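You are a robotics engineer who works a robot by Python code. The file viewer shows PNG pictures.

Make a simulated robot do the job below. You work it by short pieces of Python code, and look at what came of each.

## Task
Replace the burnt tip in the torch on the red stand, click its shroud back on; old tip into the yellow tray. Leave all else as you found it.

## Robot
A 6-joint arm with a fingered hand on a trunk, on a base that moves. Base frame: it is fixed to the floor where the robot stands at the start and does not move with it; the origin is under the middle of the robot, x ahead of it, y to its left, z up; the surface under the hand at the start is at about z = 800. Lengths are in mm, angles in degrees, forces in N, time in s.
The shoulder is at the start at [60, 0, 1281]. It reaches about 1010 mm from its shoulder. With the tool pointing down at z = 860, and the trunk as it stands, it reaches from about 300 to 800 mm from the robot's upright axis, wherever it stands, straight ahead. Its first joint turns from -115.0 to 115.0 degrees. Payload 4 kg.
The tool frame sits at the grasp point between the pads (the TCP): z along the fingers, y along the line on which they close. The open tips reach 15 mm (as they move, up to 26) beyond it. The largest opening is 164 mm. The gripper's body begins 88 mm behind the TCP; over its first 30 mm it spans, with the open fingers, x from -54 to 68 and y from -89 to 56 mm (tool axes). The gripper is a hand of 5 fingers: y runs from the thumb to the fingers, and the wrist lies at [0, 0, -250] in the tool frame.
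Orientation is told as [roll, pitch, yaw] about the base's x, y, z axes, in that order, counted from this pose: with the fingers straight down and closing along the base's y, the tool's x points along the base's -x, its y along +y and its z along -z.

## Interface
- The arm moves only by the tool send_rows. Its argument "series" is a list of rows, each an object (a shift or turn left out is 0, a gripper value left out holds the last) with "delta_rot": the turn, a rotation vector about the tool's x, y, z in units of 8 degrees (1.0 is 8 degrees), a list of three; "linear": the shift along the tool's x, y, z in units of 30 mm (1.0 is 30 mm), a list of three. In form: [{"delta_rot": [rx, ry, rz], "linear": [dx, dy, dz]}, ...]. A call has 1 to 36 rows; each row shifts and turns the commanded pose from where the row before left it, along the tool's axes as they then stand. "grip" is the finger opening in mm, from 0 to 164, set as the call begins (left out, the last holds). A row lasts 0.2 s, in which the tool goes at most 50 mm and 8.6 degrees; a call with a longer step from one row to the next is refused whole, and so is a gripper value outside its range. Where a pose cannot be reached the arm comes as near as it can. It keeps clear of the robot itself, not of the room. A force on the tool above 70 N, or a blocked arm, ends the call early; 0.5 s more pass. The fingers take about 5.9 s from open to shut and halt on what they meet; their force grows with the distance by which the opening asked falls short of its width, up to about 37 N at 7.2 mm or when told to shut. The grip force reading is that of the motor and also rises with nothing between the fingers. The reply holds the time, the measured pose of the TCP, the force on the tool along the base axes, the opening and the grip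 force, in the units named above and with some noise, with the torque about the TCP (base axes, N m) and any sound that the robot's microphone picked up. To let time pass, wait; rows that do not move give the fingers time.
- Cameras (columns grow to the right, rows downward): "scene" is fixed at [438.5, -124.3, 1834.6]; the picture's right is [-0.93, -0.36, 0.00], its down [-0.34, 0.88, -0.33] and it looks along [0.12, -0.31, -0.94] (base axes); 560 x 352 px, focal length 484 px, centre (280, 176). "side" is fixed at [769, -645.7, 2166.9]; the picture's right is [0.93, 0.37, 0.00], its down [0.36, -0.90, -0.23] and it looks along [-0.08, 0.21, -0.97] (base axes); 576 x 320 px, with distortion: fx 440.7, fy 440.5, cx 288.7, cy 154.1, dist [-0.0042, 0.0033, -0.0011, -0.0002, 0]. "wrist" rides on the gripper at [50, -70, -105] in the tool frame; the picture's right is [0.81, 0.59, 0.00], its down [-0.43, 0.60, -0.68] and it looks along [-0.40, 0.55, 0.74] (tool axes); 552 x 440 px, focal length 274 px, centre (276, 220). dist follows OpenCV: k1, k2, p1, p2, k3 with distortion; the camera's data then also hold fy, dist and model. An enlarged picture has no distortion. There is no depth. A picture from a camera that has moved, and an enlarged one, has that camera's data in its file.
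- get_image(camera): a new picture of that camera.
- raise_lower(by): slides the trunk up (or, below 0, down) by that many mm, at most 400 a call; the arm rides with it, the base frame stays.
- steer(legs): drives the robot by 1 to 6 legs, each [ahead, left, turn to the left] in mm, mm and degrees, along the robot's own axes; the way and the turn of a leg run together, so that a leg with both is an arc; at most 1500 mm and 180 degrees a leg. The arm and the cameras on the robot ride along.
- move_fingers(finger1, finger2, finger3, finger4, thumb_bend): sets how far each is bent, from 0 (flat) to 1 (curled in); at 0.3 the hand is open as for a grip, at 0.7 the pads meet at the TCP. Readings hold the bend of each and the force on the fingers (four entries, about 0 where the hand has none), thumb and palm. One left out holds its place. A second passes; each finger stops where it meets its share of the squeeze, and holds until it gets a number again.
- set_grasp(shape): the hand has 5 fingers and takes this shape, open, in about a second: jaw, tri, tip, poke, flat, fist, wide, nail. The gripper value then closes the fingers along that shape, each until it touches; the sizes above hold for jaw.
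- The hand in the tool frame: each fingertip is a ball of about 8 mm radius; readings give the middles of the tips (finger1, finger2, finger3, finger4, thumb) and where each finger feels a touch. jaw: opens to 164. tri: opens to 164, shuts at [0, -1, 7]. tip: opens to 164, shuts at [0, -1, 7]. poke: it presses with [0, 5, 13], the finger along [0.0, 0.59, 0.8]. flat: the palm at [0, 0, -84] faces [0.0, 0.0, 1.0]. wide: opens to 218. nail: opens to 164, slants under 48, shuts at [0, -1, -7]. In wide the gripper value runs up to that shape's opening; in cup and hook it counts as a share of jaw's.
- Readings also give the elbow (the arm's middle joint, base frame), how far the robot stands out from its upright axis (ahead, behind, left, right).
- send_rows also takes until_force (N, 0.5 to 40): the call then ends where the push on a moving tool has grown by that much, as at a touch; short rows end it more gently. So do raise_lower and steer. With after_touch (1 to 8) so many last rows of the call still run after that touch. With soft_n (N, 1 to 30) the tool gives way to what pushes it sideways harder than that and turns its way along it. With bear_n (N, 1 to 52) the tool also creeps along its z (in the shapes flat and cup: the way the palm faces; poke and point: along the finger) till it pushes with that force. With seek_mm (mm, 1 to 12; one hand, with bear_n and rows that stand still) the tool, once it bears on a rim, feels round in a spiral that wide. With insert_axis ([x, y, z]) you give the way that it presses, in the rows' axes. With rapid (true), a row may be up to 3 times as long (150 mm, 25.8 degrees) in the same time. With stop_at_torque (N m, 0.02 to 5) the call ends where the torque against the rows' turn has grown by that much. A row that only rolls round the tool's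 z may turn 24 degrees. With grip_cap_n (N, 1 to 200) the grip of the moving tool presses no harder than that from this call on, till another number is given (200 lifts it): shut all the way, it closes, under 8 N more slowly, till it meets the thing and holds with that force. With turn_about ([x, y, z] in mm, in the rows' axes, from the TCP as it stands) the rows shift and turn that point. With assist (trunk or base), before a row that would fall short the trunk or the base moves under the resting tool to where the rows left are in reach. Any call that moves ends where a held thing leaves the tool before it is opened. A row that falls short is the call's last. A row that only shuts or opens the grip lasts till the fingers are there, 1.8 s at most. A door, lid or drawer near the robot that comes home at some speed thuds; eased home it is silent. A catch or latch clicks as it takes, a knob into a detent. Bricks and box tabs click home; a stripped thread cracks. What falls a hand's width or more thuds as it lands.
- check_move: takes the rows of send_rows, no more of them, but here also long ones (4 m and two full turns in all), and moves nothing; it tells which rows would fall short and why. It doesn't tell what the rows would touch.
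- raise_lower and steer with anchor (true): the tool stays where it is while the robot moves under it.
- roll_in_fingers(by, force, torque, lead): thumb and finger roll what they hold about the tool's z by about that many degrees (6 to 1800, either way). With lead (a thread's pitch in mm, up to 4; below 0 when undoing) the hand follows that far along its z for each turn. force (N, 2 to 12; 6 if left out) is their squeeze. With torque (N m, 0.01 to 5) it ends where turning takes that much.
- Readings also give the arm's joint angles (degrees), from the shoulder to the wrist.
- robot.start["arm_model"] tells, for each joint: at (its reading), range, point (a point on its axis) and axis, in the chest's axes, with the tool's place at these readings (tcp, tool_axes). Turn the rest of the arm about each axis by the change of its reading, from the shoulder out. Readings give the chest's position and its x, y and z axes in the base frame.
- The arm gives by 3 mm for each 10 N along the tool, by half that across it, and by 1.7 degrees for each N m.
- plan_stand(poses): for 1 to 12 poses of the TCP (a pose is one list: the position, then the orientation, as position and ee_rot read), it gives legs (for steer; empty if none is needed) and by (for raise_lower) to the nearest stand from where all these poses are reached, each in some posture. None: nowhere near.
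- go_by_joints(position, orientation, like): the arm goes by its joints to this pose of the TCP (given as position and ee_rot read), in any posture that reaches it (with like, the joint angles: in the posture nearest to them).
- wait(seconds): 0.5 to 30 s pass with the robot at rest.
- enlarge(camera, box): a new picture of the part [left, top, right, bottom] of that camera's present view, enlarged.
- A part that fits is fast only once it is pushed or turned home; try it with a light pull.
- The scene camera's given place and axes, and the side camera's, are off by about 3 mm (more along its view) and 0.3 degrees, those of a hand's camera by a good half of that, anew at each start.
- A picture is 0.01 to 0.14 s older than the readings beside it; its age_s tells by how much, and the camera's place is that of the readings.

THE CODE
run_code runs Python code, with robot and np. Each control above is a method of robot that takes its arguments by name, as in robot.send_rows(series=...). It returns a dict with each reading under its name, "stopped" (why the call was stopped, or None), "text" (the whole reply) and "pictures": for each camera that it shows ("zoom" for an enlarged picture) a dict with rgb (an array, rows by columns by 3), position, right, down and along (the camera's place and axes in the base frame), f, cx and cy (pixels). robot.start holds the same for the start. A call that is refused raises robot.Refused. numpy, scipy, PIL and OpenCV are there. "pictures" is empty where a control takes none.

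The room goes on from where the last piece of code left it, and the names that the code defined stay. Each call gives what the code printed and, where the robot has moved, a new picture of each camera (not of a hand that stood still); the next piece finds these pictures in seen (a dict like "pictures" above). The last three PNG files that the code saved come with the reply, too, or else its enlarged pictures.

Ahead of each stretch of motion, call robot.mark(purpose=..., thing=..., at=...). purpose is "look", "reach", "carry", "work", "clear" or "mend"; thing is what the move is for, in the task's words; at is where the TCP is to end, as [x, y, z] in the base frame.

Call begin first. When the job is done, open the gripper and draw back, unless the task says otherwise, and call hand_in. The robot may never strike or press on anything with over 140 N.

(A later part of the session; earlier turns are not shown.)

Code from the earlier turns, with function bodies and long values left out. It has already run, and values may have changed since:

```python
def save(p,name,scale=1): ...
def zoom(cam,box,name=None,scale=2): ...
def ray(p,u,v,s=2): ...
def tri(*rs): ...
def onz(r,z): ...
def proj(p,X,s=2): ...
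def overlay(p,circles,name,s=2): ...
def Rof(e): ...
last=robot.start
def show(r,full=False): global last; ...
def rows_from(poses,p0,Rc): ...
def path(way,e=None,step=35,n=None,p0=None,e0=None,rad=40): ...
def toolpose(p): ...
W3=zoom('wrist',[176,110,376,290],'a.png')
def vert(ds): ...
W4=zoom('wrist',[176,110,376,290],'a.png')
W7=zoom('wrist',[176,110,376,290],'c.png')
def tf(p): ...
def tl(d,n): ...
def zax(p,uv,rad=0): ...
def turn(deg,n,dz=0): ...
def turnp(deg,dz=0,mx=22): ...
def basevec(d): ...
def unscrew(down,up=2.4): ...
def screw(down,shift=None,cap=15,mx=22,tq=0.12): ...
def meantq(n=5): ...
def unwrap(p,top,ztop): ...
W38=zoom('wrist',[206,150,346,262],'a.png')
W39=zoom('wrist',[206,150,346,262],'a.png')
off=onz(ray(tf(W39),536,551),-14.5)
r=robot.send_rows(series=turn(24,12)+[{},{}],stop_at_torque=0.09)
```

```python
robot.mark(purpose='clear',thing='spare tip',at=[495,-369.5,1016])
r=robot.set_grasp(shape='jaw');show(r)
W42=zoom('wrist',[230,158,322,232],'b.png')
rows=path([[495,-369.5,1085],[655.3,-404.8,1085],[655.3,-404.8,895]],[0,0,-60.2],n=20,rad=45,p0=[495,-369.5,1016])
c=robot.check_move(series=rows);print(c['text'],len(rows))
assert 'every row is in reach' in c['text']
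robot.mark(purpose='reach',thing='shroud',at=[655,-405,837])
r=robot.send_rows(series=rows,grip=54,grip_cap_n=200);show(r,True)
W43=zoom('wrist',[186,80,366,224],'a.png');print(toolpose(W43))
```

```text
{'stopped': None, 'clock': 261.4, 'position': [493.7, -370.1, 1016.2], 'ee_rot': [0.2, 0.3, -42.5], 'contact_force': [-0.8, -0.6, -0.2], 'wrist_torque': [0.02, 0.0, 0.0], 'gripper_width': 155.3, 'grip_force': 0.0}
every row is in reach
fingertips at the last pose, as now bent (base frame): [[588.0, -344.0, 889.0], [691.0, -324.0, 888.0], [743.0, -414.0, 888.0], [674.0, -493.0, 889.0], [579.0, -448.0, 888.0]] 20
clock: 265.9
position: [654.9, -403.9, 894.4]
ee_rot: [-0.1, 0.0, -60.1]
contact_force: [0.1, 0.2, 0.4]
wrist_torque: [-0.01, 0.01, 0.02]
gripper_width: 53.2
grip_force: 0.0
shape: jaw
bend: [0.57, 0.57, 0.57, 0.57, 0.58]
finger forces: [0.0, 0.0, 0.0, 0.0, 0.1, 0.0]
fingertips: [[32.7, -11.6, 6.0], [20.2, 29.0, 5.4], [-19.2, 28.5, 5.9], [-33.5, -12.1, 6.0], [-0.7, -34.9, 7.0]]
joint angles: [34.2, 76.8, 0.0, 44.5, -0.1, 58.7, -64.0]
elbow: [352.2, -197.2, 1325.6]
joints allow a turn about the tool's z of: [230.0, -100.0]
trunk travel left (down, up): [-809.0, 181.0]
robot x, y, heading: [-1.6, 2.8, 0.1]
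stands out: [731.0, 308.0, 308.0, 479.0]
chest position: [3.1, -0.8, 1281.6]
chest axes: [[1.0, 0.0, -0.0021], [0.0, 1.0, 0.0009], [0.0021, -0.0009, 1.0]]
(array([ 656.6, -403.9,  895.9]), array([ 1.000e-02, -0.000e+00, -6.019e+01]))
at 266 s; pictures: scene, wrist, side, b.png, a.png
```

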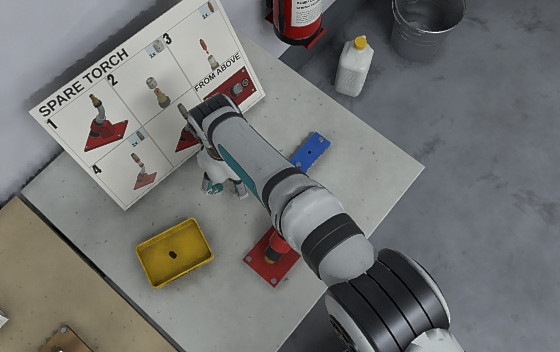

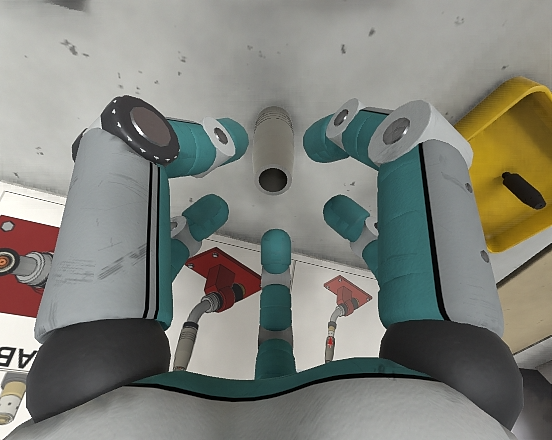

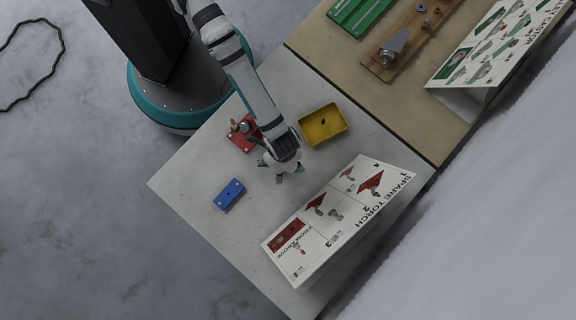

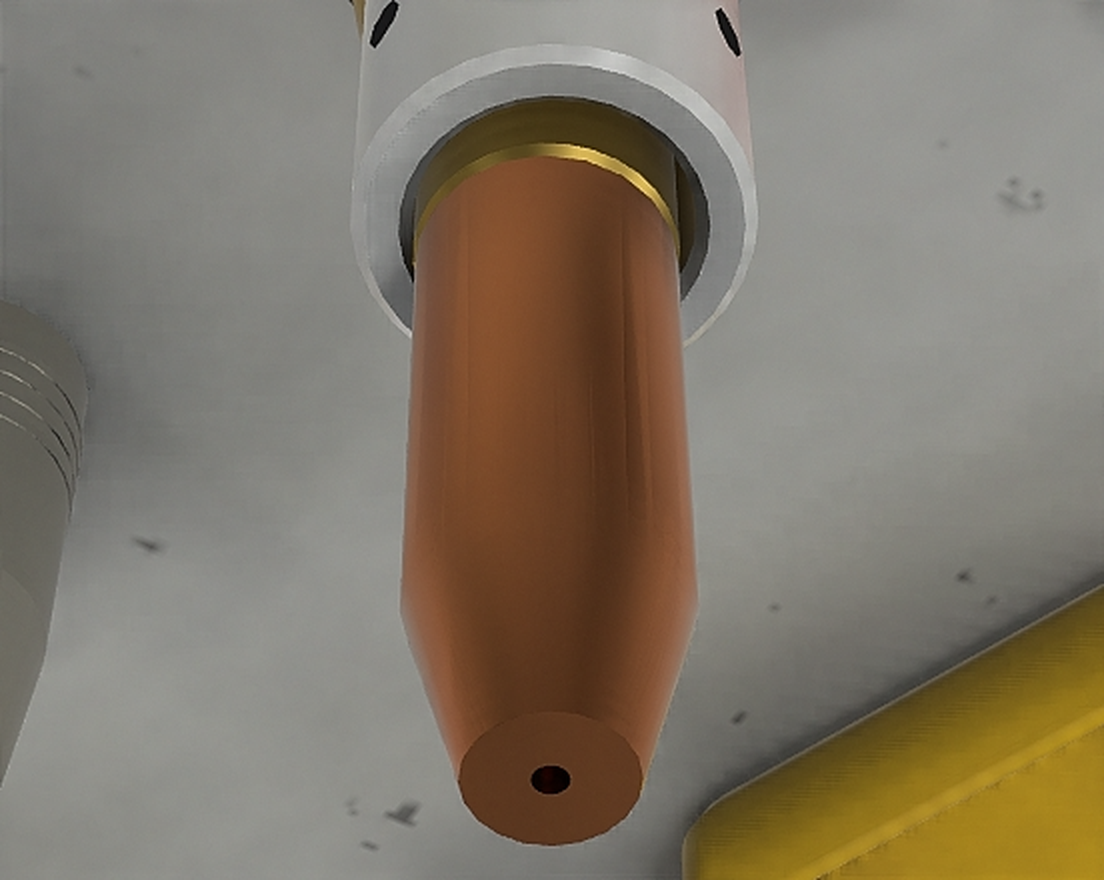

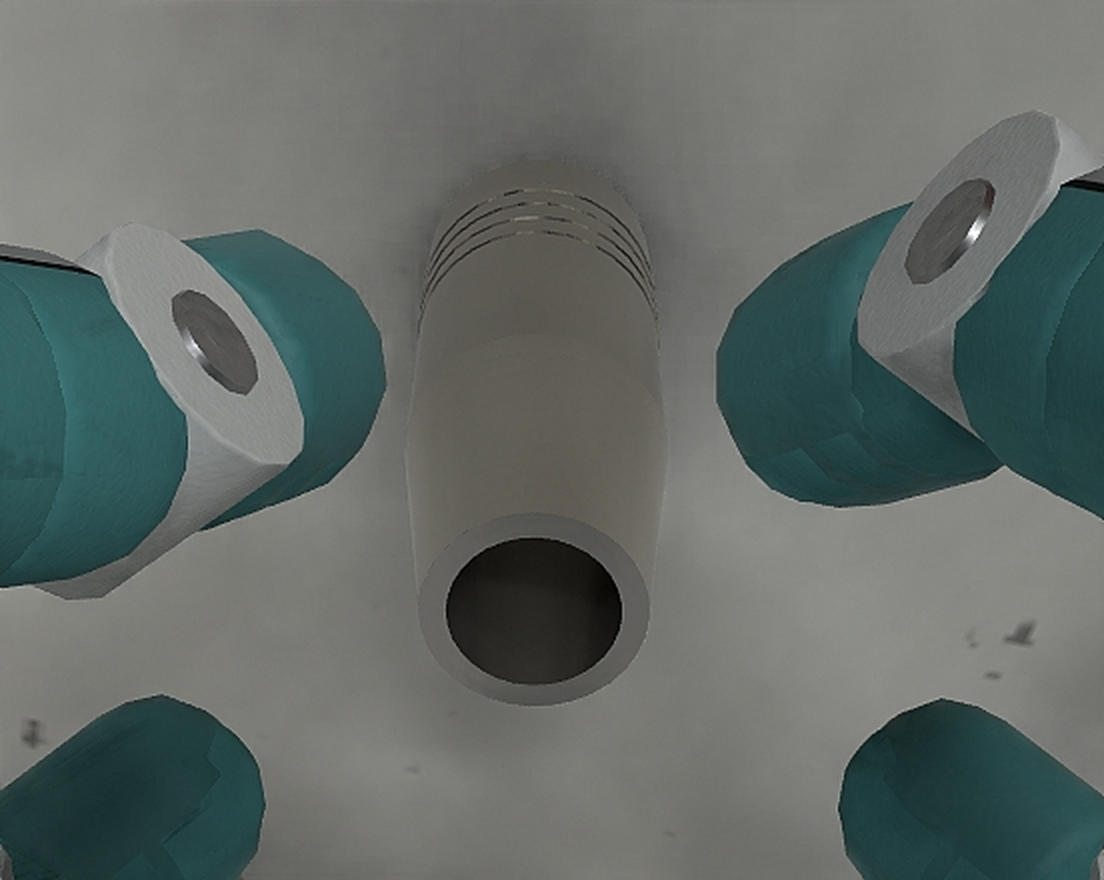

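```python
off=onz(ray(tf(W43),534,613),22.0);print(off, onz(ray(tf(W7),538,760),-36.5), onz(ray(tf(W3),541,752),-36.5))
r=robot.send_rows(series=tl([off[0]*0.7,off[1]*0.7,58],6),grip=38);show(r)
W44=zoom('wrist',[176,110,376,290],'b.png');print(toolpose(W44))
r=robot.send_rows(series=[{}],grip=18);show(r,True)
W45=zoom('wrist',[176,110,376,290],'a.png');print(toolpose(W45))
```

```text
[-2.1 -0.9 22. ] [ -2.3   0.2 -36.5] [ -1.5  -0.5 -36.5]
{'stopped': None, 'clock': 267.6, 'position': [655.8, -406.2, 836.1], 'ee_rot': [-0.2, 0.0, -60.1], 'contact_force': [-0.3, -0.1, 1.1], 'wrist_torque': [0.01, 0.0, 0.0], 'gripper_width': 38.5, 'grip_force': 0.0}
(array([ 657.5, -405. ,  836.1]), array([ -0.11,   0.07, -60.26]))
clock: 268.9
position: [656.0, -406.2, 836.0]
ee_rot: [-0.1, 0.0, -60.1]
contact_force: [-0.2, 0.1, -0.3]
mean force: [0.04, -0.12, 0.07]
wrist_torque: [0.03, 0.02, -0.01]
gripper_width: 24.4
grip_force: 31.8
shape: jaw
bend: [0.66, 0.66, 0.66, 0.66, 0.64]
finger forces: [24.1, 25.3, 25.9, 23.7, 27.4, 0.0]
fingertips: [[16.1, -5.8, 5.5], [9.9, 15.3, 5.4], [-10.4, 15.0, 5.1], [-17.8, -3.3, 4.8], [-0.2, -17.6, 4.9]]
touch: [[11.7, -5.1, 5.0], [8.3, 10.8, 4.3], [-8.2, 11.7, 4.2], [-12.6, -3.7, 4.8], [0.9, -12.8, 4.9]]
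joint angles: [34.3, 85.9, 0.0, 35.8, -0.1, 58.3, -64.1]
elbow: [350.7, -202.9, 1269.0]
joints allow a turn about the tool's z of: [230.0, -100.0]
trunk travel left (down, up): [-809.0, 181.0]
robot x, y, heading: [-1.6, 2.8, 0.1]
stands out: [719.0, 308.0, 308.0, 469.0]
chest position: [3.1, -0.8, 1281.6]
chest axes: [[1.0, 0.0, -0.0021], [0.0, 1.0, 0.0009], [0.0021, -0.0009, 1.0]]
(array([ 657.7, -405. ,  836.1]), array([-9.000e-02,  5.000e-02, -6.026e+01]))
at 269 s; pictures: scene, wrist, side, b.png, a.png
```

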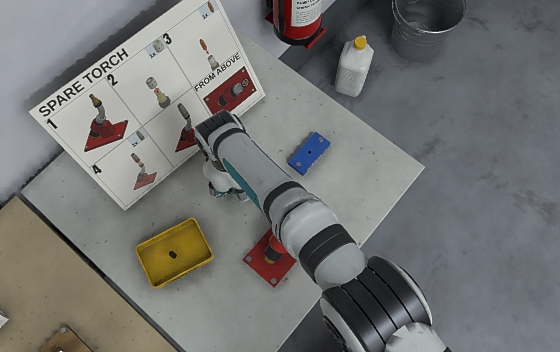

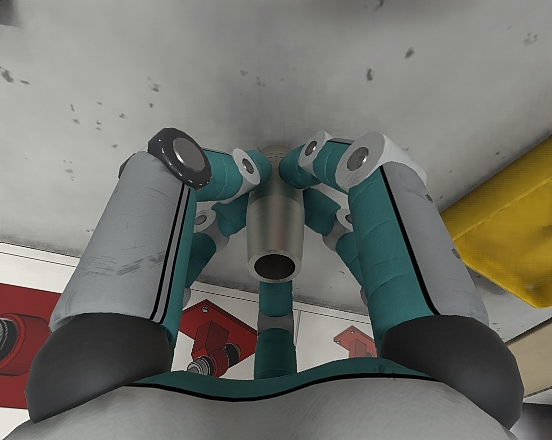

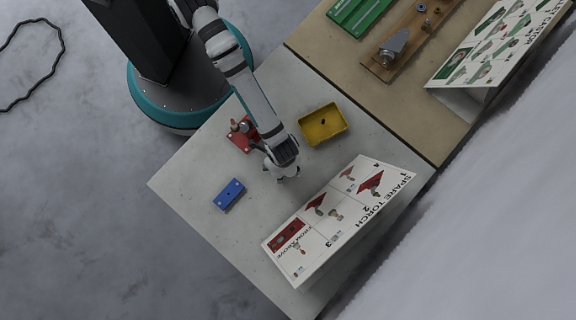

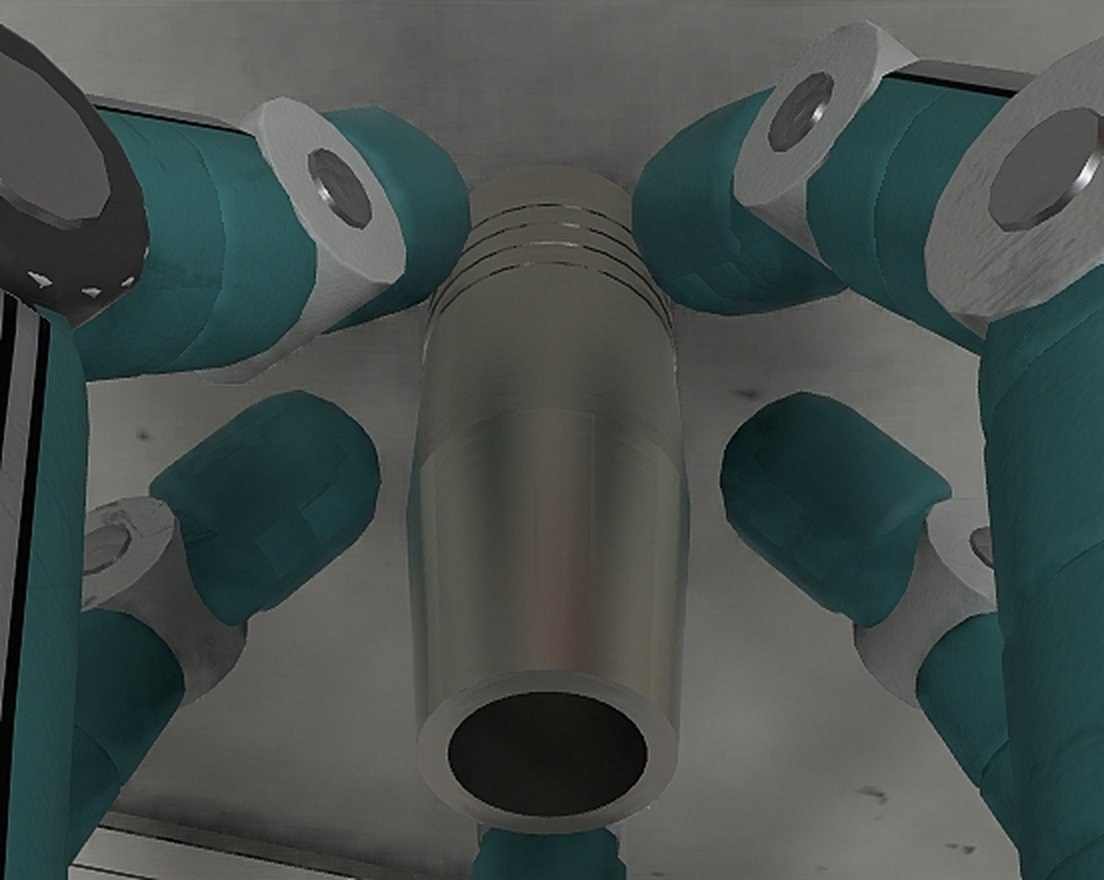

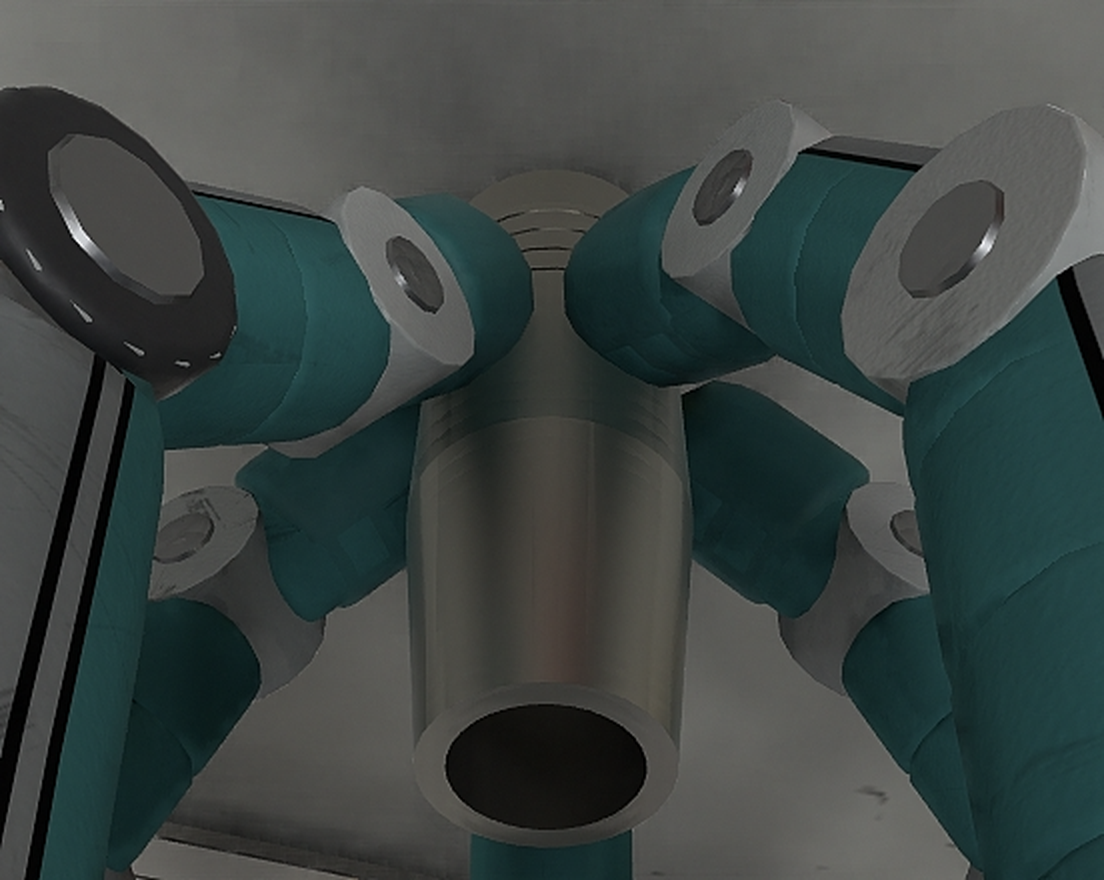

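```python
robot.mark(purpose='carry',thing='shroud',at=[493.5,-368.6,1010])
rows=path([[656.7,-405.6,1100],[493.5,-368.6,1100],[493.5,-368.6,1087]],[0,0,-60.2],step=42,rad=60,p0=[656.7,-405.6,836.1],e0=[-0.1,0.03,-60.2])
r=robot.send_rows(series=rows);show(r)
W46=zoom('wrist',[196,60,356,188],'a.png');print(toolpose(W46))
W46b=zoom('wrist',[176,110,376,290],'b.png')
```

```text
{'stopped': None, 'clock': 272.4, 'position': [490.3, -371.4, 1088.5], 'ee_rot': [0.0, -0.1, -60.2], 'contact_force': [0.2, 0.2, -1.8], 'wrist_torque': [-0.02, 0.0, -0.01], 'gripper_width': 25.0, 'grip_force': 36.7}
(array([ 490.6, -369.5, 1088.1]), array([  0.07,  -0.22, -60.23]))
at 272 s; pictures: scene, wrist, side, a.png, b.png
```

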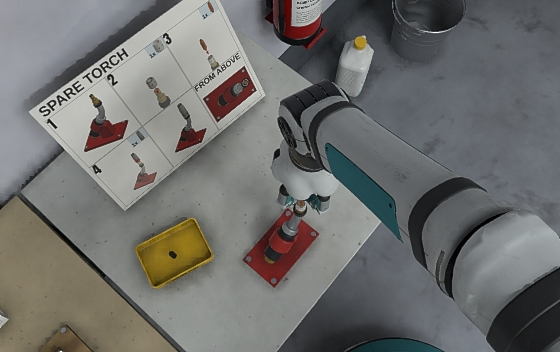

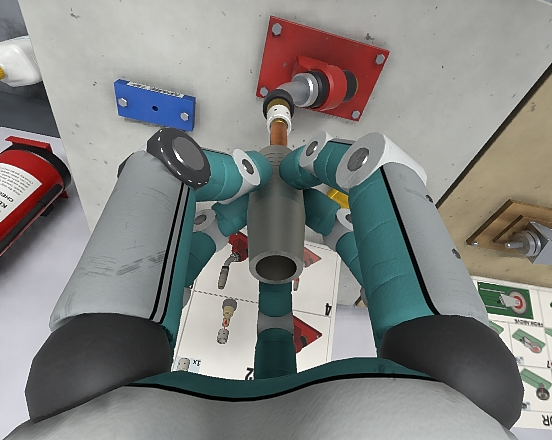

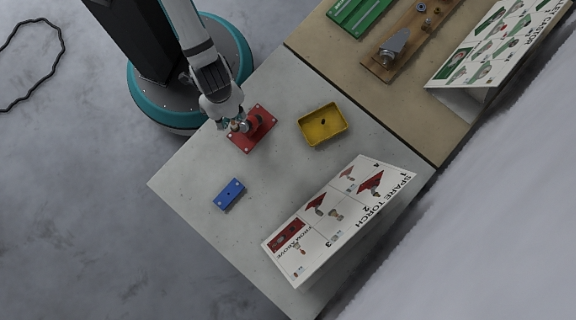

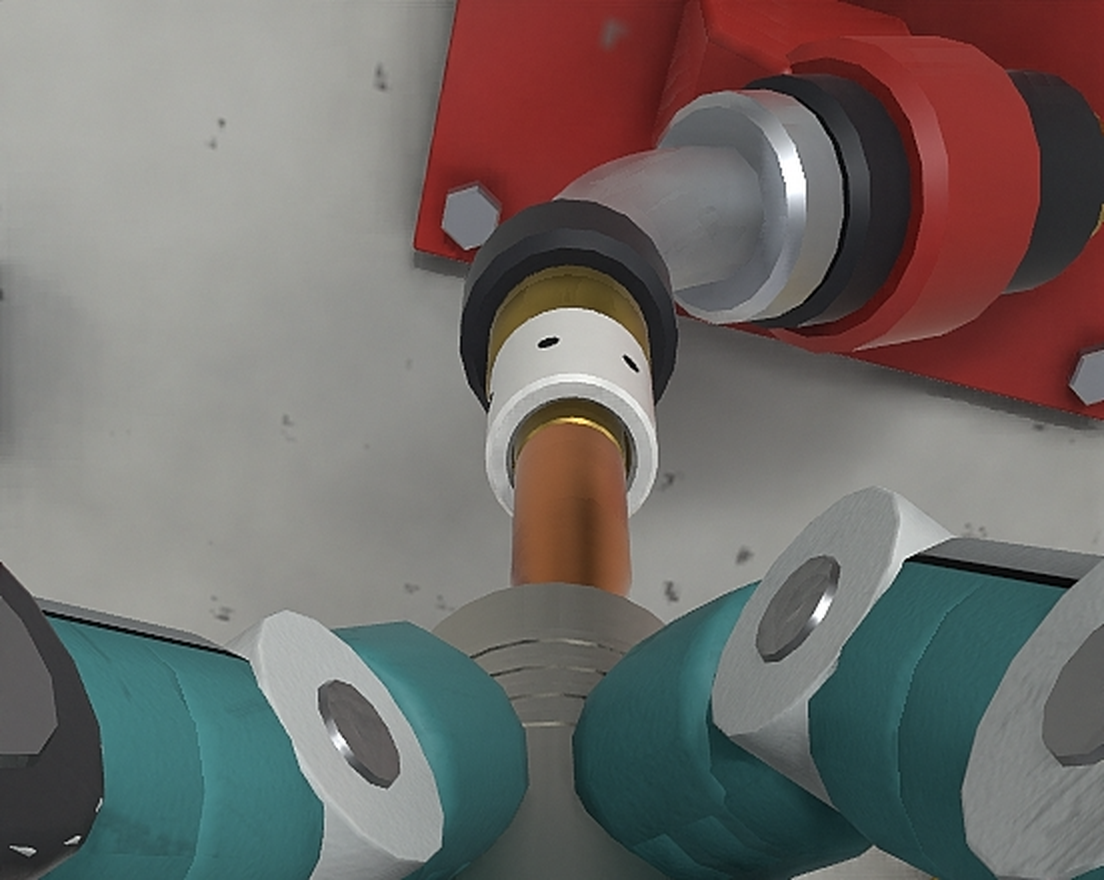

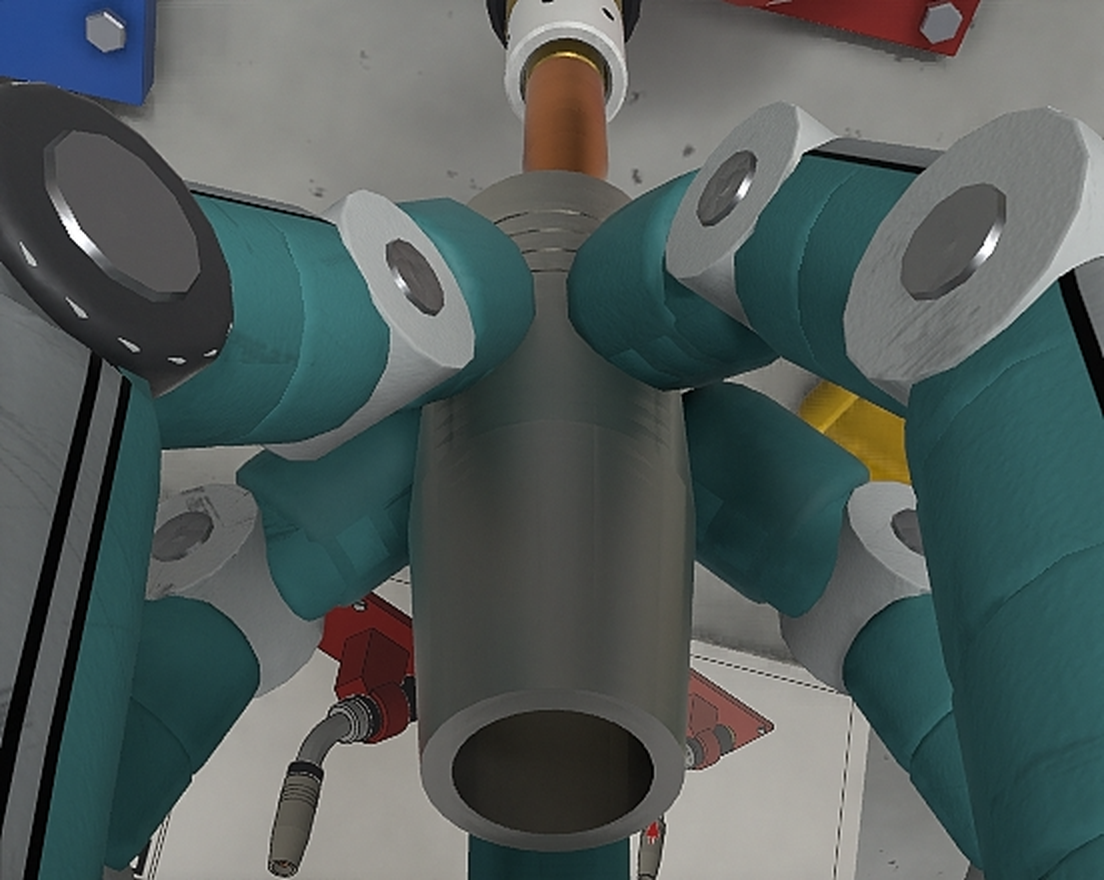

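```python
rows=[{'linear':(np.array(d)/30).tolist()} for d in ([0.4,1.3,4],[0.5,1.6,9],[0,0,12],[0,0,12],[0,0,8],[0,0,4])]
r=robot.send_rows(series=rows,until_force=5);show(r);print(r['text'].split('\n')[-1])
W47=zoom('wrist',[216,95,336,191],'a.png');print(toolpose(W47))
W47b=zoom('wrist',[176,110,376,290],'b.png')
```

```text
{'stopped': None, 'clock': 274.9, 'position': [493.5, -367.6, 1038.1], 'ee_rot': [-0.1, -0.1, -60.2], 'contact_force': [-0.1, 0.2, -1.0], 'wrist_torque': [-0.02, 0.01, 0.02], 'gripper_width': 25.8, 'grip_force': 36.9}
chest axes: [[1.0, 0.0, -0.0014], [0.0, 1.0, 0.0007], [0.0014, -0.0007, 1.0]]
(array([ 494.5, -367.2, 1037.8]), array([  0.17,  -0.1 , -60.25]))
at 275 s; pictures: scene, wrist, side, a.png, b.png
```

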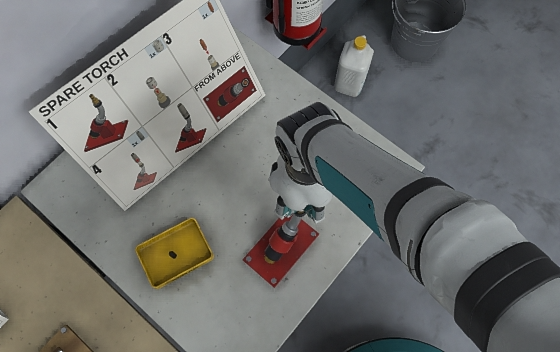

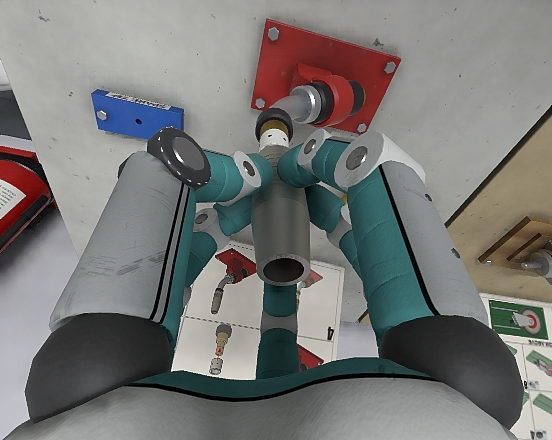

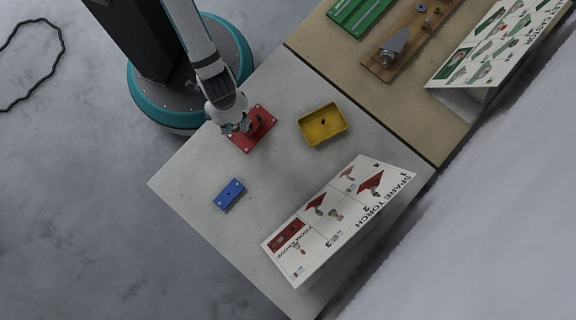

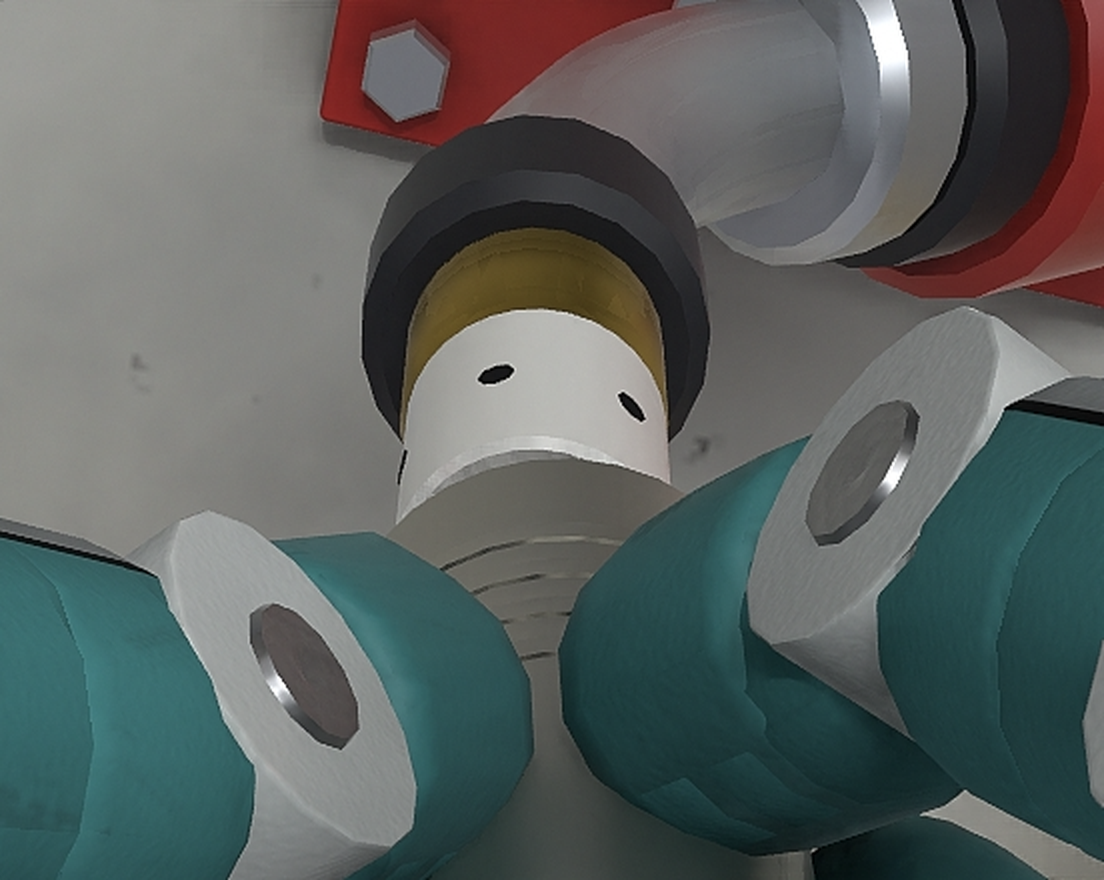

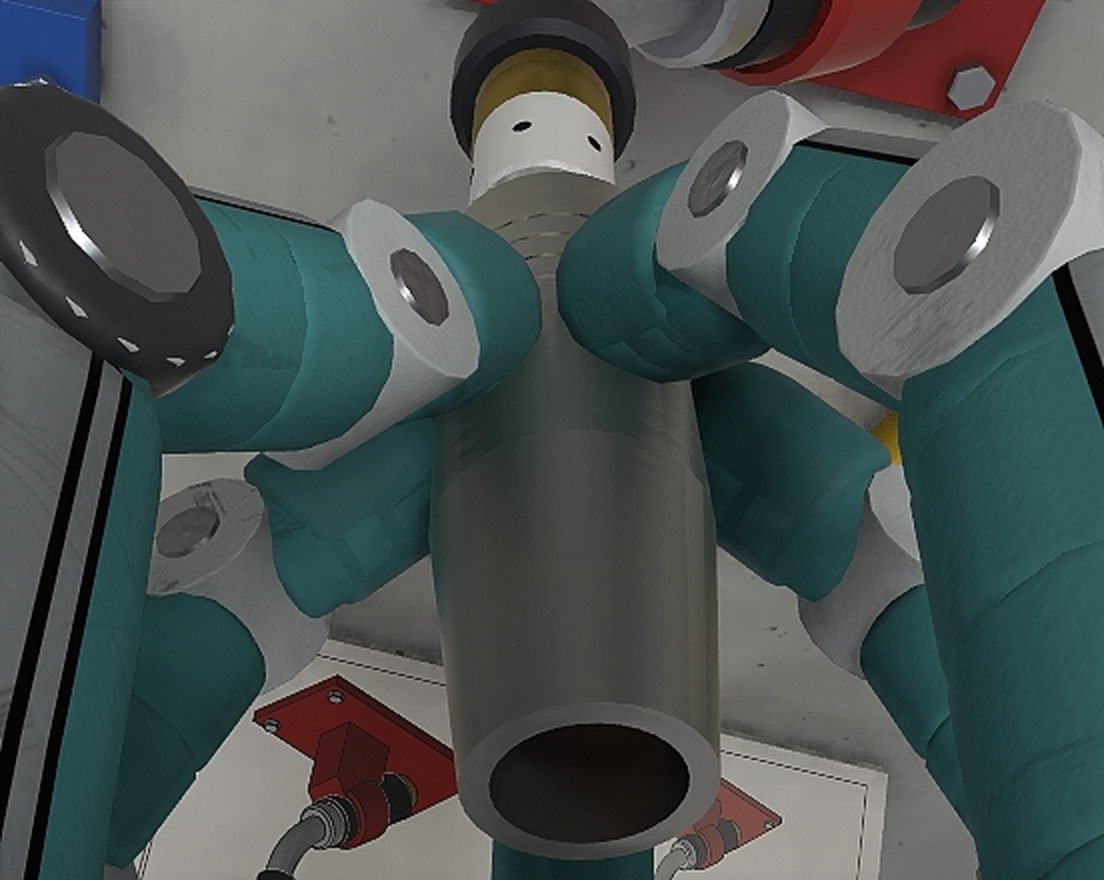

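```python
from scipy.optimize import least_squares
def fitc(p,pts,z,rad=None):
    P=np.array([(lambda o,d:o+d*(z-o[2])/d[2])(*ray(tf(p),*q)) for q in pts])[:,:2]
    f=lambda x:np.linalg.norm(P-x[:2],axis=1)-(rad if rad else x[2])
    s=least_squares(f,[0,0,10.]);return s.x.round(2),np.abs(s.fun).max().round(2)
print('ref top',fitc(W3,[(443,750),(638,750),(541,690),(541,812)],-36.5))
print('ref bottom',fitc(W3,[(546,169),(490,183),(605,183),(465,200),(630,202)],34.5,13.5))
print('now top',fitc(W47b,[(489,778),(689,778),(589,724),(589,839)],-38))
print('now bottom',fitc(W47,[(398,523),(460,480),(555,459),(620,465),(682,491)],33,13.5))
print('diffuser top',fitc(W47,[(412,498),(470,449),(535,435),(590,446),(640,478)],40,9.25))
print('collar',fitc(W47,[(362,320),(710,325),(535,170),(420,212),(650,212)],77,None))
print('ref collar W4',fitc(W4,[(453,180),(653,180),(553,97),(485,121),(620,121)],56,None))
```

```text
ref top (array([-1.67, -0.35,  7.93]), np.float64(0.02))
ref bottom (array([-0.31, -1.61, 10.  ]), np.float64(0.06))
now top (array([0.34, 3.6 , 7.92]), np.float64(0.28))
now bottom (array([ 0.93, -1.37, 10.  ]), np.float64(0.05))
diffuser top (array([ 0.89, -4.1 , 10.  ]), np.float64(0.04))
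collar (array([-0.31, -2.6 , 13.29]), np.float64(0.03))
ref collar W4 (array([-0.28, -0.42, 13.26]), np.float64(0.04))
at 275 s; pictures: none, as the robot has not moved
```

```python
r=robot.send_rows(series=[{'linear':[-0.55/30,-0.95/30,0.3/30],'delta_rot':[-1.25/8,0.25/8,0]}]*2,turn_about=[0.9,-1.4,33]);show(r)
W48=zoom('wrist',[216,95,336,191],'a.png');print(toolpose(W48))
W48b=zoom('wrist',[176,110,376,290],'b.png')
def vert(ds):
    R=Rof(last['ee_rot'])
    return [{'linear':(R.T@np.array([0,0,d])/30).tolist()} for d in ds]
r=robot.send_rows(series=vert([-2]*4+[-3]*7+[-2]*4),until_force=6);show(r,True)
W49=zoom('wrist',[176,110,376,290],'c.png');print(toolpose(W49))
```

```text
{'stopped': None, 'clock': 275.8, 'position': [491.4, -371.1, 1038.5], 'ee_rot': [2.8, 0.4, -60.2], 'contact_force': [0.4, -1.0, -0.7], 'wrist_torque': [0.0, 0.0, 0.01], 'gripper_width': 25.8, 'grip_force': 37.0}
(array([ 492.5, -369.7, 1038.4]), array([  2.85,   0.32, -60.34]))
clock: 277.9
position: [492.1, -368.7, 1025.2]
ee_rot: [2.5, 1.0, -60.3]
contact_force: [-2.1, 3.7, 0.2]
wrist_torque: [0.06, 0.09, 0.03]
gripper_width: 23.3
grip_force: 29.2
shape: jaw
bend: [0.73, 0.68, 0.72, 0.7, 0.65]
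finger forces: [23.6, 34.6, 28.7, 40.7, 36.1, 0.0]
fingertips: [[9.7, 10.4, -1.4], [-3.1, 21.0, 2.2], [-21.9, -6.2, -2.3], [-8.2, -12.9, 0.3], [0.0, -11.9, 2.1]]
touch: [[5.3, 9.4, 0.3], [-3.1, 15.7, 2.0], [-18.0, -6.6, -2.8], [-8.7, -10.8, 3.5], [-3.4, -11.0, 4.1]]
joint angles: [41.8, 38.7, 0.0, 95.9, 3.7, 45.5, -74.2]
elbow: [248.3, -169.5, 1530.7]
joints allow a turn about the tool's z of: [240.0, -90.0]
trunk travel left (down, up): [-809.0, 181.0]
robot x, y, heading: [-1.6, 2.8, 0.1]
stands out: [548.0, 308.0, 308.0, 439.0]
chest position: [1.7, -0.2, 1281.8]
chest axes: [[1.0, 0.0, -0.0009], [0.0, 1.0, 0.0002], [0.0009, -0.0002, 1.0]]
stopped in row 8: the force on the tool changed by as much as was asked; the commanded pose now lies on the row's line, as far along as the tool got
(array([ 490.6, -368.1, 1025.1]), array([  2.48,   0.81, -60.29]))
at 278 s; pictures: scene, wrist, side, a.png, b.png, c.png
```

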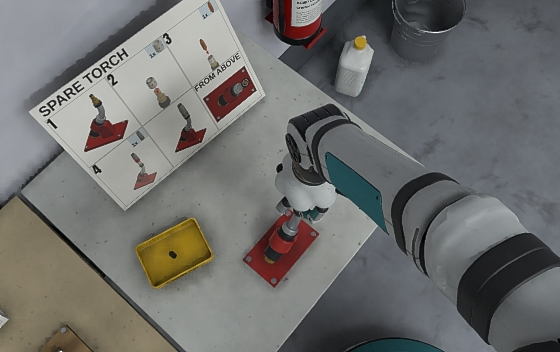

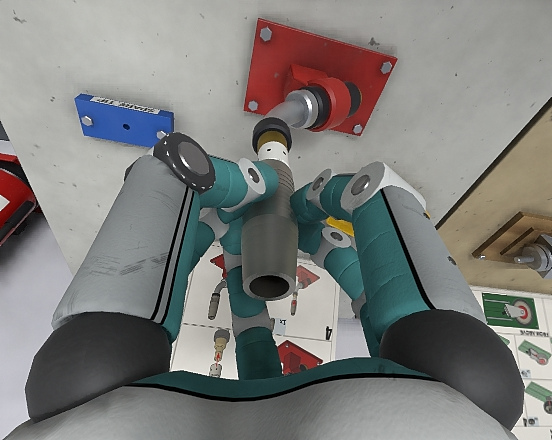

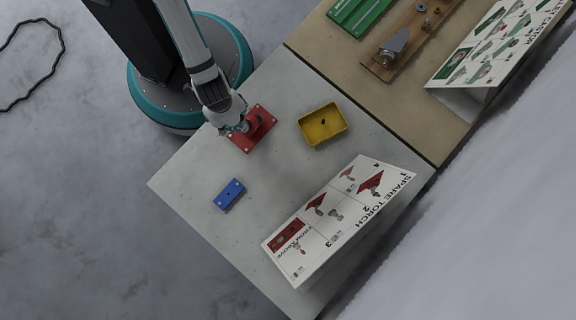

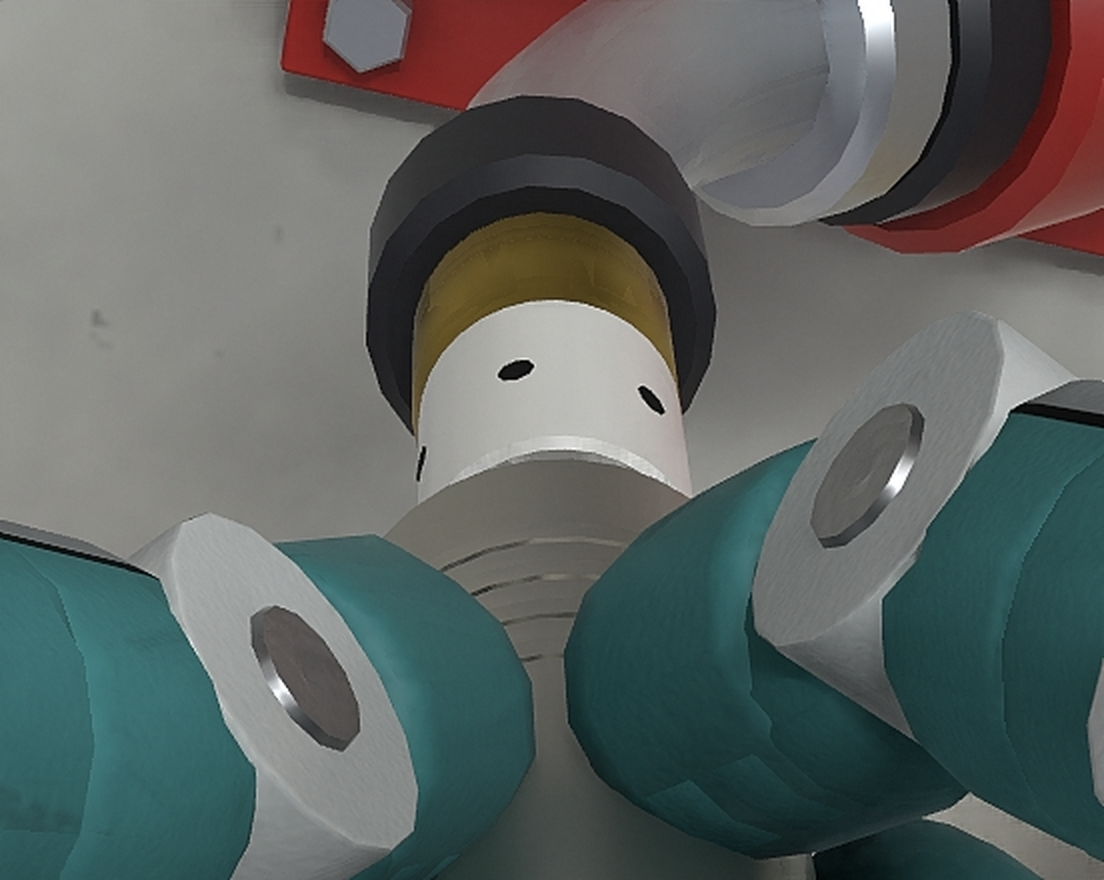

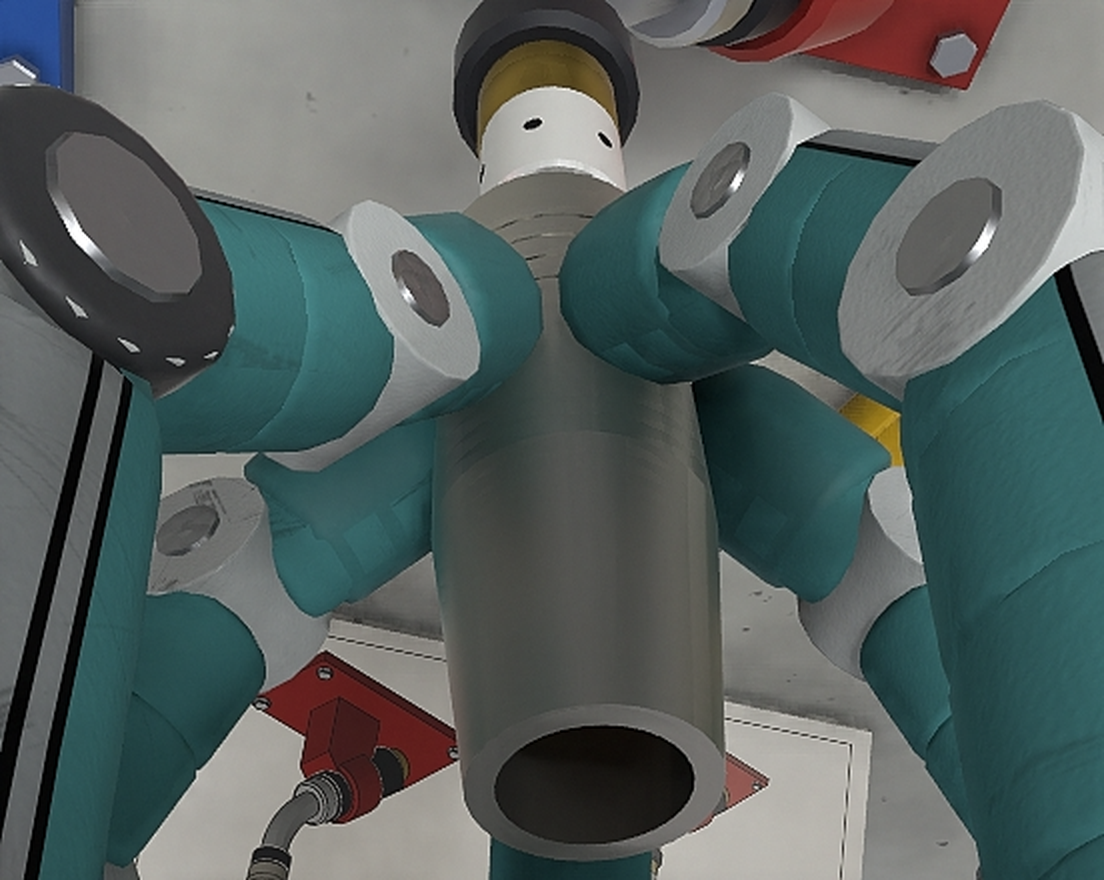

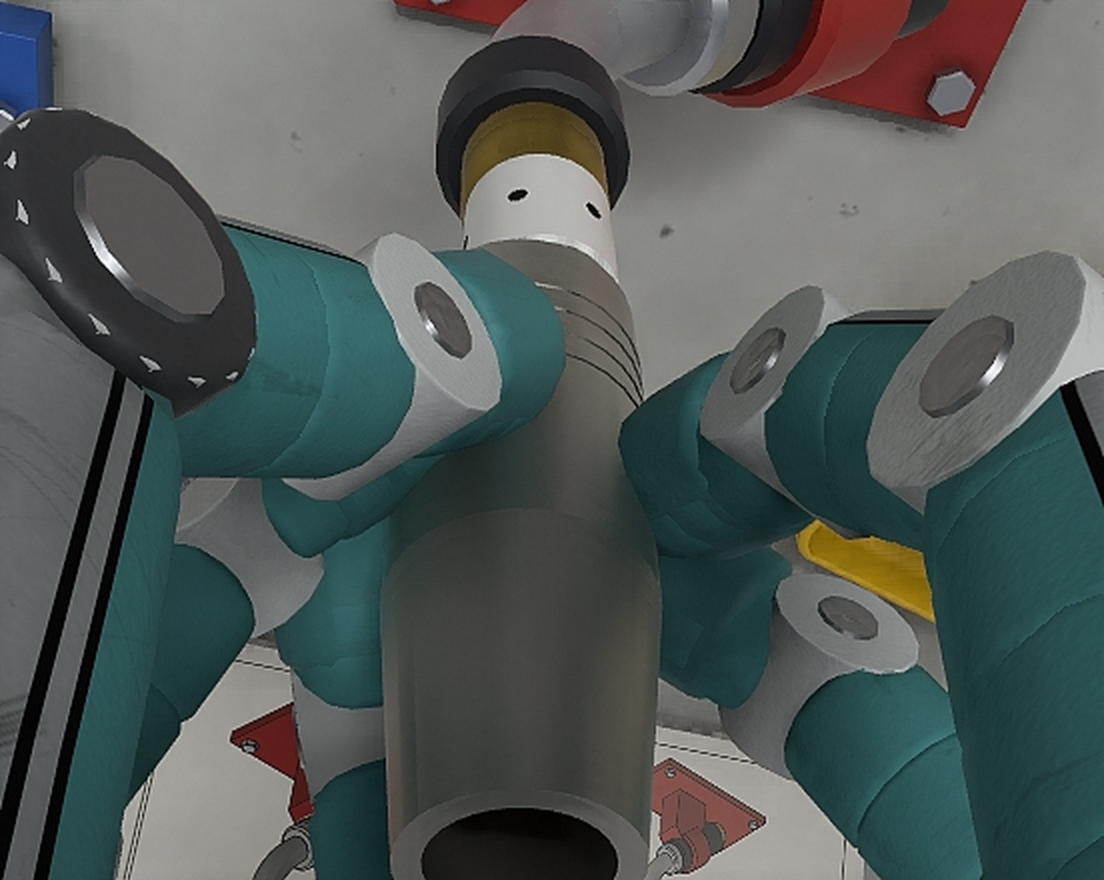

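```python
W50=zoom('wrist',[216,110,336,206],'a.png')
W50b=zoom('wrist',[206,200,346,312],'b.png')
Z17=zoom('scene',[275,183,325,241],'c.png')
```

```text
at 278 s; pictures: a.png, b.png, c.png
```

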